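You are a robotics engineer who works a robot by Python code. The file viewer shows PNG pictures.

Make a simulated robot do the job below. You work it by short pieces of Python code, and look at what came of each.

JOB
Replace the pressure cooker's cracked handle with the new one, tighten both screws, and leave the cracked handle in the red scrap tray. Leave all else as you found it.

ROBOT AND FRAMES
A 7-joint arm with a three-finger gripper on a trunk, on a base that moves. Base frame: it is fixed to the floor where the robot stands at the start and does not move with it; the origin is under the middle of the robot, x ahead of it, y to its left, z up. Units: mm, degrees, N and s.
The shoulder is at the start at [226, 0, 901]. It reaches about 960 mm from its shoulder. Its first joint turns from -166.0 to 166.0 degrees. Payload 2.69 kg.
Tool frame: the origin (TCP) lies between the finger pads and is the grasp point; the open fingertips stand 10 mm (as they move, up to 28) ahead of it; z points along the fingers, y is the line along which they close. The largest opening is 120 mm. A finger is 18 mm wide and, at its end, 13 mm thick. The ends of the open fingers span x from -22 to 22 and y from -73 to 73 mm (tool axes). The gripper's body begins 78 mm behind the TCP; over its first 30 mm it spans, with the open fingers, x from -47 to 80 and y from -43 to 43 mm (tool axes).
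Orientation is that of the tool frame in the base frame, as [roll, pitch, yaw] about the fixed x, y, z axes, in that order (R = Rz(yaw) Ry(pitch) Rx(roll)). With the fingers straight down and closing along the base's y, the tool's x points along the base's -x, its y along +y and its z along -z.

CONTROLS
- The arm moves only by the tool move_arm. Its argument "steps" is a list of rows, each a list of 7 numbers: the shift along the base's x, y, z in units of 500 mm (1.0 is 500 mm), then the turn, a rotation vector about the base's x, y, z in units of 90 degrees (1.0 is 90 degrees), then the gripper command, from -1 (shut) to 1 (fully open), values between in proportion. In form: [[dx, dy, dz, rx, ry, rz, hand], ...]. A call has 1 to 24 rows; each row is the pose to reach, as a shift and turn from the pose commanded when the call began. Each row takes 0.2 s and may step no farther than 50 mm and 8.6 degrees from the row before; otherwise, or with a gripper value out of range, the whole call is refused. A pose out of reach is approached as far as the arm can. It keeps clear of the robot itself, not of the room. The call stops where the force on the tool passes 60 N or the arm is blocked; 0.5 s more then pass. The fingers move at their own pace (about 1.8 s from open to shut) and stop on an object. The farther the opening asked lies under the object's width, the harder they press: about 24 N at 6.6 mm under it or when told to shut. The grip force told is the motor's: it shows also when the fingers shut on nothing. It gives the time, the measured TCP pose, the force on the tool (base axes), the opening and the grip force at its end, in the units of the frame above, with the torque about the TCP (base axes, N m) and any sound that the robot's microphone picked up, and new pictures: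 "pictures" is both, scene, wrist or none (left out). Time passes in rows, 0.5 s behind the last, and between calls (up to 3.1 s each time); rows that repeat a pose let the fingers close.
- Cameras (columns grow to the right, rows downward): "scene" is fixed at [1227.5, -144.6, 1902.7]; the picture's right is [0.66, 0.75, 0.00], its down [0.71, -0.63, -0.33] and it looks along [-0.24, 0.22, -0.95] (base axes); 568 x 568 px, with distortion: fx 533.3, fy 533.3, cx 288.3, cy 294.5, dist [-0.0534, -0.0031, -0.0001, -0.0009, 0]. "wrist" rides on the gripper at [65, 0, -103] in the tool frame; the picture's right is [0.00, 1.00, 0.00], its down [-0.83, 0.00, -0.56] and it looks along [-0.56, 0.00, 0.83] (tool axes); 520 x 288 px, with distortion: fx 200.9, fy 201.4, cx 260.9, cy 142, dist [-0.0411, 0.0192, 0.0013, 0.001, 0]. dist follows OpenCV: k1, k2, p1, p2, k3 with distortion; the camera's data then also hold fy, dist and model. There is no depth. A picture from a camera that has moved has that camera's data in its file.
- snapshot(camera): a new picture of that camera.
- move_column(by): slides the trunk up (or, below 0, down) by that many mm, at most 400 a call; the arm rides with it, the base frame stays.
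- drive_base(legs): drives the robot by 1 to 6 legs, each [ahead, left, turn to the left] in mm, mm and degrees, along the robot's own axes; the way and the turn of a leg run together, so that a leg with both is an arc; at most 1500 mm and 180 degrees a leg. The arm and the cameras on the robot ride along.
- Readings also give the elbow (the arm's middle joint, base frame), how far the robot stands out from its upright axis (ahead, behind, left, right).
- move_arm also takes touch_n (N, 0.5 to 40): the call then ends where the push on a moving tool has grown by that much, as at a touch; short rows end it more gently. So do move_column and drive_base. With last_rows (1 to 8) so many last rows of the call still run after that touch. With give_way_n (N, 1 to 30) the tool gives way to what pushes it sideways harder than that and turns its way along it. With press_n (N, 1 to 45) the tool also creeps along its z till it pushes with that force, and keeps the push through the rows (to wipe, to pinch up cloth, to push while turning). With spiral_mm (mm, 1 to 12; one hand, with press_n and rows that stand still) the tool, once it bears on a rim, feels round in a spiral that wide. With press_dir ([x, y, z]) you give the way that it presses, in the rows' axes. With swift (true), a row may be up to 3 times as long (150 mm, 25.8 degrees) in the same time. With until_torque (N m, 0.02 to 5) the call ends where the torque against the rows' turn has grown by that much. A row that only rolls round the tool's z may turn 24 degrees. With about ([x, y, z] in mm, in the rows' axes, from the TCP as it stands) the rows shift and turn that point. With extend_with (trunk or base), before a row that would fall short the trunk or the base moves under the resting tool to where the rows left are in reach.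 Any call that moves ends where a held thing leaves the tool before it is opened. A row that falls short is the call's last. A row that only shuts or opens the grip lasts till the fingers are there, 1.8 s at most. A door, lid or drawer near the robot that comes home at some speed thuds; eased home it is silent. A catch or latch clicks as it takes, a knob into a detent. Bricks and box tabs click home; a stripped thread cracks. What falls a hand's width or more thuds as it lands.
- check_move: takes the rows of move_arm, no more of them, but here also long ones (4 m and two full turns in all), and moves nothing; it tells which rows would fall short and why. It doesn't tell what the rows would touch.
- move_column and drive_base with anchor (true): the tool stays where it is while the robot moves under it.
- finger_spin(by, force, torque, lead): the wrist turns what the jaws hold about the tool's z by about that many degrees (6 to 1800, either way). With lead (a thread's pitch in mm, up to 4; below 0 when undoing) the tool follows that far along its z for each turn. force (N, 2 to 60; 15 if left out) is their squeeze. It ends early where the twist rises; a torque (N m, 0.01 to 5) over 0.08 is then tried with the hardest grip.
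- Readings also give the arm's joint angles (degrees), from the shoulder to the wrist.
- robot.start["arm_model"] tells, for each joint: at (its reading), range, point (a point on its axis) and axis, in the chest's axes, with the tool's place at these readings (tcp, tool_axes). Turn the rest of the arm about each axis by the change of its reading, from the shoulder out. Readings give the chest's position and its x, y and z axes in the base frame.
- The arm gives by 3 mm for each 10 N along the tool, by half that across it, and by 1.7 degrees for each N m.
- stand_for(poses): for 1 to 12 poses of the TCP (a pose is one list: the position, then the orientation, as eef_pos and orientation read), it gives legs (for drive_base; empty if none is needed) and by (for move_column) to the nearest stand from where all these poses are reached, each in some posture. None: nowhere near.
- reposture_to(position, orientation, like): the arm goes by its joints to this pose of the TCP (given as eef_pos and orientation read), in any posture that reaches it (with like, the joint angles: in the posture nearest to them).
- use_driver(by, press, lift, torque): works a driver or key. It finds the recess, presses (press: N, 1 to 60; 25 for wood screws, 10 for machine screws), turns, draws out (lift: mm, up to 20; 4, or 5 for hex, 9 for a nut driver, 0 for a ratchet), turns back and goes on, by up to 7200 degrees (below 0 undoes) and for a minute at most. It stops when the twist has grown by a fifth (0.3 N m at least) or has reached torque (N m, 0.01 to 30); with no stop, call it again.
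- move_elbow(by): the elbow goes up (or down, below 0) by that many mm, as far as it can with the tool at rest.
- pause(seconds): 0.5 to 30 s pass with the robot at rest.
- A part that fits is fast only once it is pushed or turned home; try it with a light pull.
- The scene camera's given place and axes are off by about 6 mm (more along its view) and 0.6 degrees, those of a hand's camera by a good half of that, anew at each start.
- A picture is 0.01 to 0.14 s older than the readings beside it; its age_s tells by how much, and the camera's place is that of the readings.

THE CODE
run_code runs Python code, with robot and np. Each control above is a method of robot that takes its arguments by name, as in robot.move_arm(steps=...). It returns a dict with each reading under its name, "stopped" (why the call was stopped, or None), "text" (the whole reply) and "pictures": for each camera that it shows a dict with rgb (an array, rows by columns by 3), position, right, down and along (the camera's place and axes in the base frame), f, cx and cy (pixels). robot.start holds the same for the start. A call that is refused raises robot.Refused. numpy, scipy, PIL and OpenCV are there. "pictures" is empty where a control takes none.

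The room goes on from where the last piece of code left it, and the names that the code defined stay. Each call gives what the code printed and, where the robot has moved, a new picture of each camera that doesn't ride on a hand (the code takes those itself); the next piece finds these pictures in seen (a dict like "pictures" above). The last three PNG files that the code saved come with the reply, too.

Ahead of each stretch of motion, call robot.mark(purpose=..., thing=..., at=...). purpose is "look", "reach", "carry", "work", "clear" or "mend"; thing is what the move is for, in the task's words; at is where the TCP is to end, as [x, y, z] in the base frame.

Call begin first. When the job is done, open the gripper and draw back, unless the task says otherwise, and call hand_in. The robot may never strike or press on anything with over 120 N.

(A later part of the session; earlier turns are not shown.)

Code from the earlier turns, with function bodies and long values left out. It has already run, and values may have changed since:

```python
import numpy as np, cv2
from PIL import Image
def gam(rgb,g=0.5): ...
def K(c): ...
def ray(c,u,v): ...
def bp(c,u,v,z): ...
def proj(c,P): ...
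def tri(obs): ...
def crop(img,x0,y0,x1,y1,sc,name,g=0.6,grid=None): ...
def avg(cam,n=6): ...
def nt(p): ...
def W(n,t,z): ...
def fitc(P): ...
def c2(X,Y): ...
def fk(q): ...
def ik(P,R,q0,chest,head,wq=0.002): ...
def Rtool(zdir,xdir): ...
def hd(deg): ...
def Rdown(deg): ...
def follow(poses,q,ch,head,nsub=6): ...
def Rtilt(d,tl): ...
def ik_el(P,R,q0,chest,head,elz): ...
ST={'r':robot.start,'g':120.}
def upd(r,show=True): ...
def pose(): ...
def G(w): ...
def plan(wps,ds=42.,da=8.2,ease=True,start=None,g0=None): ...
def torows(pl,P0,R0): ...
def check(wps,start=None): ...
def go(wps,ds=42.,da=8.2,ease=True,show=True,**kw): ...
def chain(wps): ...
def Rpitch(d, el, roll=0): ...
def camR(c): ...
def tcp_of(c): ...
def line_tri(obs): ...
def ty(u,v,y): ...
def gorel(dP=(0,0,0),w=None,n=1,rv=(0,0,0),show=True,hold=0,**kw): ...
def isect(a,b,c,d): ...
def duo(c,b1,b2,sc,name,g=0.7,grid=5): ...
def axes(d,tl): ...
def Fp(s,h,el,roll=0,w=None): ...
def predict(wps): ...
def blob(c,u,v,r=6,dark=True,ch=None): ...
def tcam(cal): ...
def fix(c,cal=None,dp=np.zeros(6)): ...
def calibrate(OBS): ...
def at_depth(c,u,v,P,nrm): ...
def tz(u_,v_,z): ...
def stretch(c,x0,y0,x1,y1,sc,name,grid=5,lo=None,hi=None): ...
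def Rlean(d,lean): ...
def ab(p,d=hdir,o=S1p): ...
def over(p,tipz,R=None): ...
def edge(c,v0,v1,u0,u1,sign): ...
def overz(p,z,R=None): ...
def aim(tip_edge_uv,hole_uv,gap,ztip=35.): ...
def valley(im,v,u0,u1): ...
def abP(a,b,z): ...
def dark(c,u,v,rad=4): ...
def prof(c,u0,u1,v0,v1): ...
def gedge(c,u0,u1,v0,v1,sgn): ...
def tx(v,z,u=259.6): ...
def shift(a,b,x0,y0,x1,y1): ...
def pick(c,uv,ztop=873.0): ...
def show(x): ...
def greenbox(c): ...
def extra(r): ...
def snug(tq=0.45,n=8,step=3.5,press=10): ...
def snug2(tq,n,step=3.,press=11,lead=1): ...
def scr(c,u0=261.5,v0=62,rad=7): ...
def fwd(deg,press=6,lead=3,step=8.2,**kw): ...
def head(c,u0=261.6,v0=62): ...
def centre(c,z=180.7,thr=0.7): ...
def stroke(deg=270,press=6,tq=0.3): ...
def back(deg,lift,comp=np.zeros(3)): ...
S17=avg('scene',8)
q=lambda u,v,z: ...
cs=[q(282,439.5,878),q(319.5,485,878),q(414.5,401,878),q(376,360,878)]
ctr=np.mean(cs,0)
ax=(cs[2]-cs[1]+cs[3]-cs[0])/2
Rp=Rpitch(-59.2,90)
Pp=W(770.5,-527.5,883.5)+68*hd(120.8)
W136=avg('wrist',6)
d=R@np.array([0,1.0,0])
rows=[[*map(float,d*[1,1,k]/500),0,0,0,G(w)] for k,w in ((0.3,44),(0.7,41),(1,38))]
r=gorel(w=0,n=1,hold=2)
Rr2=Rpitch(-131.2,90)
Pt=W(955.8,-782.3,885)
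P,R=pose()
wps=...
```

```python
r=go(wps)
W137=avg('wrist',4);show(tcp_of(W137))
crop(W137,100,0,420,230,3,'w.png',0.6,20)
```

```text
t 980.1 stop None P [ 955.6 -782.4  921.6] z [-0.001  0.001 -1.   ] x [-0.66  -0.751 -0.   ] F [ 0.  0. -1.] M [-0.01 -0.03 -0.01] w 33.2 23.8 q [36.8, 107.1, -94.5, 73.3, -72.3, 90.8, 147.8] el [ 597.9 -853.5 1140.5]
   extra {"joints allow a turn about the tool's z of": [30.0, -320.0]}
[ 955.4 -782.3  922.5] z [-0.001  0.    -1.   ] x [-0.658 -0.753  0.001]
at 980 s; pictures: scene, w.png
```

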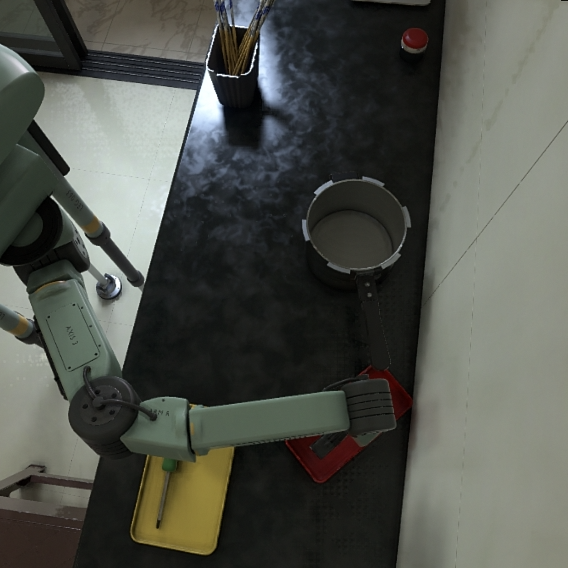

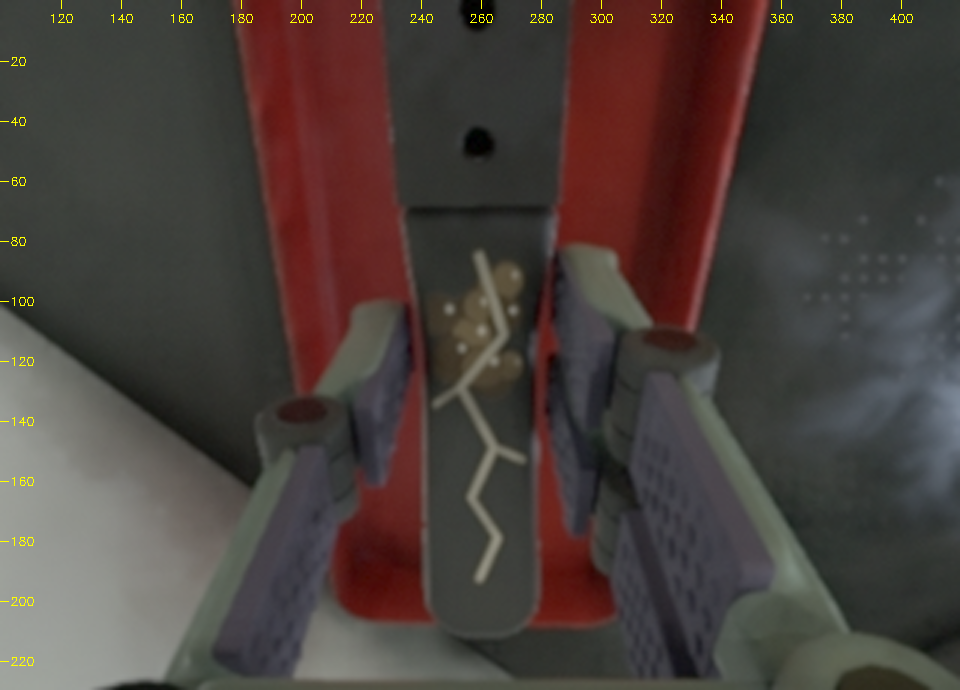

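```python
print(tz(260,209,44),tz(260,212,14))
P,R=pose()
d=R@np.array([-1.5,2.0,0]);d[2]=0
rows=[[*map(float,(d+[0,0,-z])/500),0,0,0,-1] for z in (10,22,30)]
r=upd(robot.move_arm(steps=rows))
r=gorel([0,0,-10],n=5,touch_n=3)
```

```text
[-128.9    0.1   44. ] [-94.9   0.3  14. ]
t 981.1 stop None P [ 954.9 -779.9  891.6] z [-0.002 -0.    -1.   ] x [-0.657 -0.754  0.002] F [ 0.1 -0.1 -1.4] M [ 0.    0.04 -0.02] w 33.2 24.2 q [36.8, 105.0, -96.1, 74.7, -73.8, 88.3, 148.5] el [ 601.9 -855.  1126.9]
   extra {"joints allow a turn about the tool's z of": [20.0, -320.0]}
t 982.6 stop stopped in row 5: the force on the tool changed by as much as was asked; the commanded pose now lies on the row's line, as far along as the tool got P [ 954.9 -780.5  888.6] z [-0.002 -0.    -1.   ] x [-0.657 -0.754  0.002] F [ 0.3  0.2 -1.6] M [-0.06 -0.01 -0.01] w 33.2 23.6 q [37.0, 104.9, -96.3, 75.0, -73.9, 88.0, 148.6] el [ 602.1 -854.9 1126.3]
   extra {"joints allow a turn about the tool's z of": [20.0, -320.0], 'stopped in row 5': "the force on the tool changed by as much as was asked; the commanded pose now lies on the row's line, as far along as the tool got"}
at 983 s; pictures: scene
```

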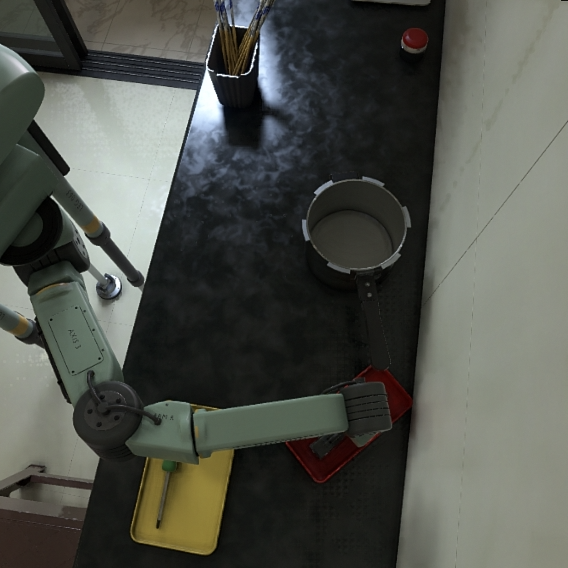

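```python
Pe=W(720,-700,1060)
robot.mark(purpose="clear",thing="cracked handle",at=list(map(float,Pe)))
rows=[[0,0,-2/500,0,0,0,-1],[0,0,-2/500,0,0,0,G(44)],[0,0,-2/500,0,0,0,G(44)]]
r=upd(robot.move_arm(steps=rows));ST['g']=44
P,R=pose()
wps=[(P+[0,0,45],R,46),(W(880,-780,1010),Rpitch(-126,90),80),(Pe,Rpitch(-105,88),120)]
print(chain(wps))
r=go(wps)
W138=avg('wrist',12);S18=avg('scene',10)
crop(W138,0,0,520,288,2,'w.png',0.6,20)
a=crop(robot.start['pictures']['scene'],100,0,468,568,2,'tmp.png',0.7,50).copy();b=crop(S18,100,0,468,568,2,'tmp.png',0.7,50).copy()
Image.fromarray(np.hstack([a,b])).save('m.png')
```

```text
t 983.4 stop None P [ 955.9 -779.5  888.9] z [-0.002 -0.    -1.   ] x [-0.657 -0.754  0.002] F [ 0.6 -0.6  0.1] M [ 0.02 -0.01  0.  ] w 44.3 0.2 q [37.0, 104.8, -96.3, 75.0, -74.0, 87.9, 148.6] el [ 602.1 -854.9 1126.3]
   extra {'mean force': [0.1, 0.21, 0.36], "joints allow a turn about the tool's z of": [20.0, -320.0]}
every row is in reach
t 985.9 stop None P [ 718.4 -700.9 1058.7] z [-0.003 -0.032 -0.999] x [-0.26  -0.965  0.031] F [ 0.3 -1.4  0. ] M [-0.01 -0.03  0.01] w 119.9 0.0 q [67.3, 117.2, -63.2, 116.8, -54.8, 100.0, 144.6] el [ 429.2 -896.1 1218.5]
   extra {"joints allow a turn about the tool's z of": [20.0, -320.0]}
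at 986 s; pictures: scene, w.png, tmp.png, m.png
```

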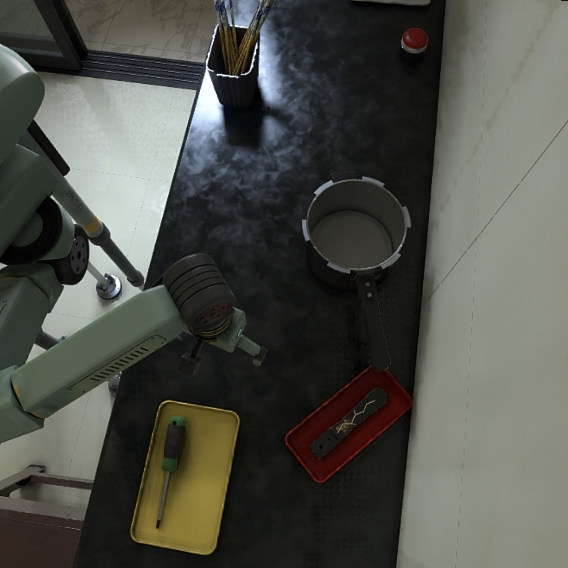

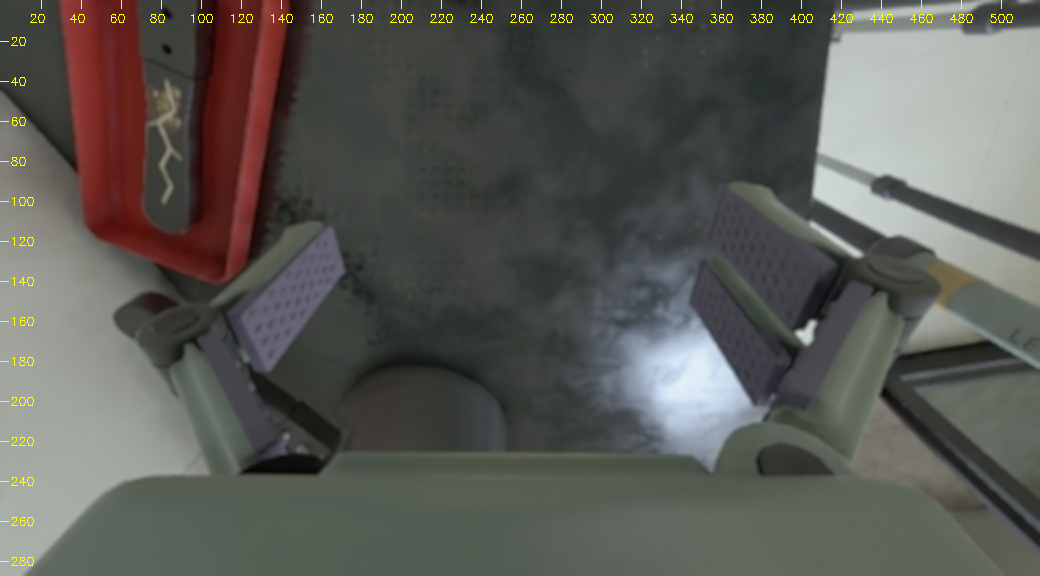

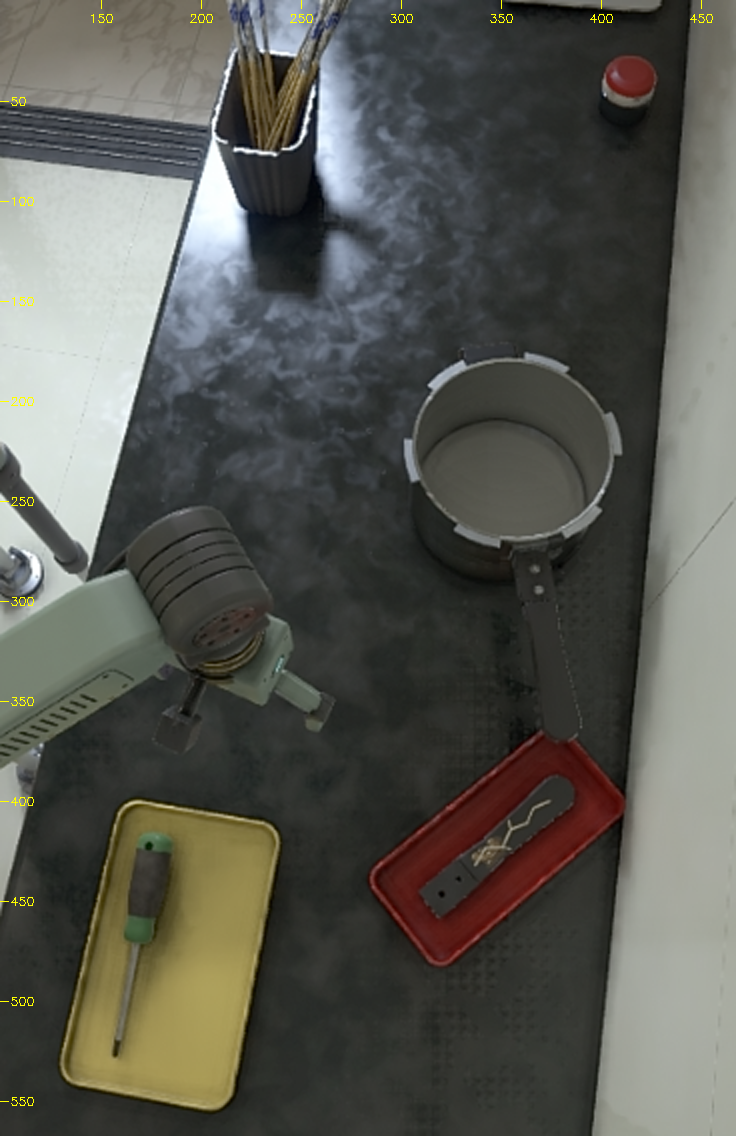

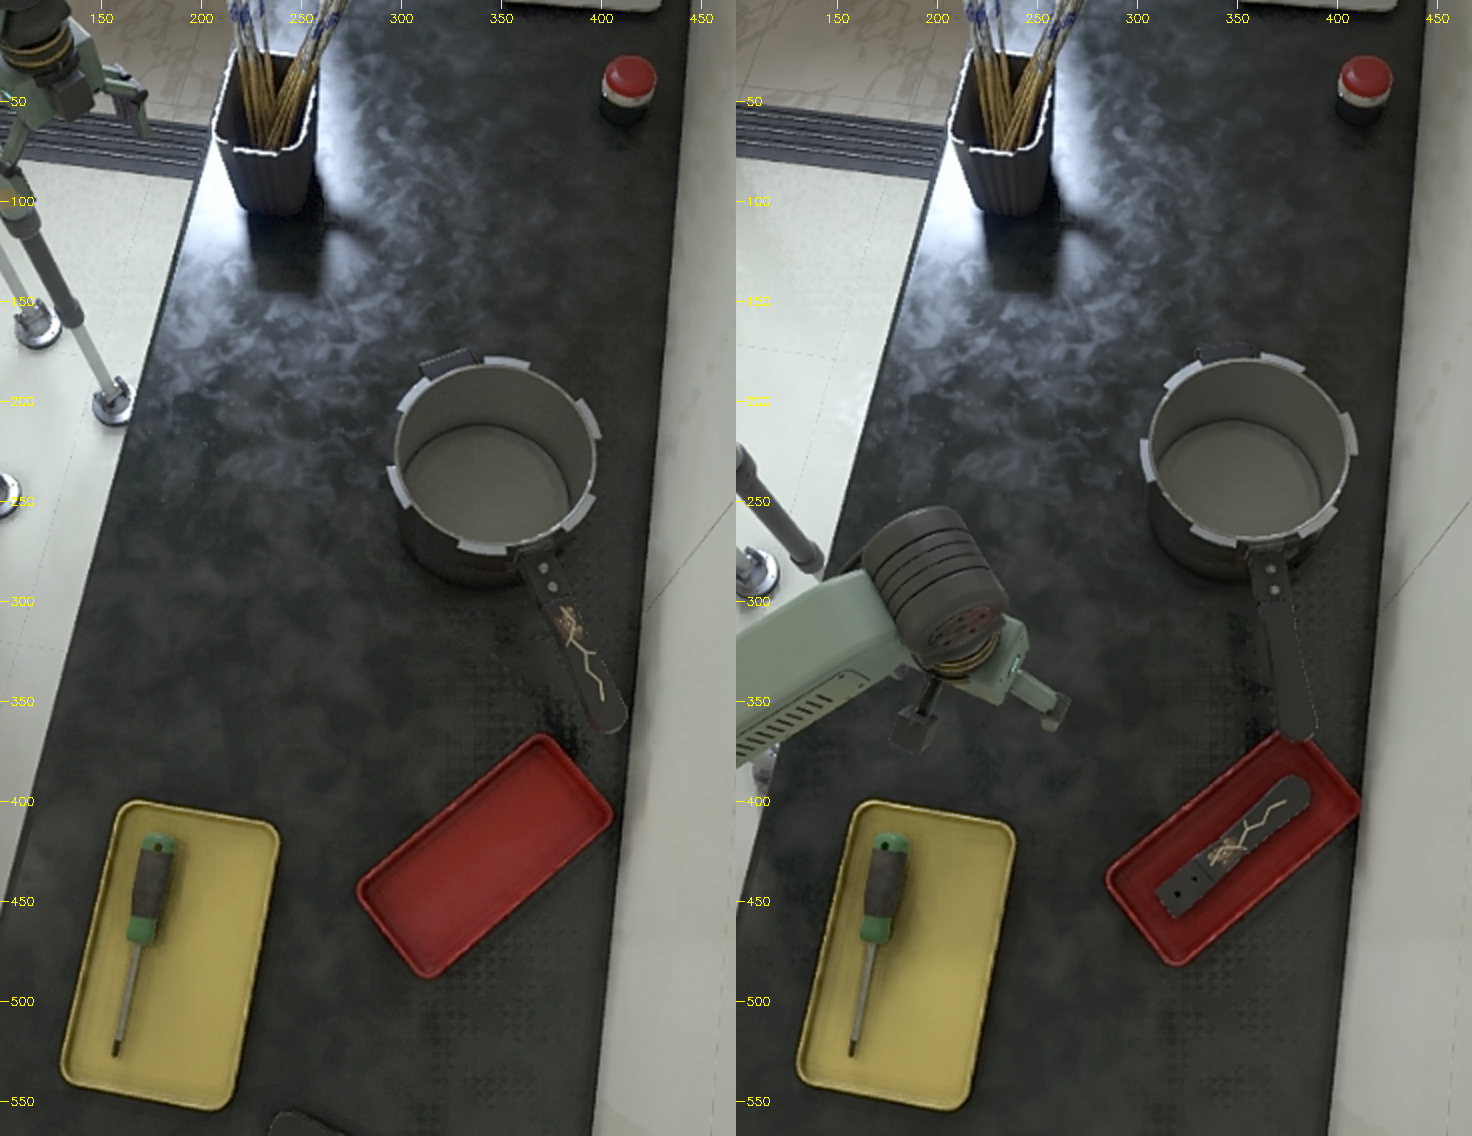

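Request:
hand_in()

```text
Handed in.
```

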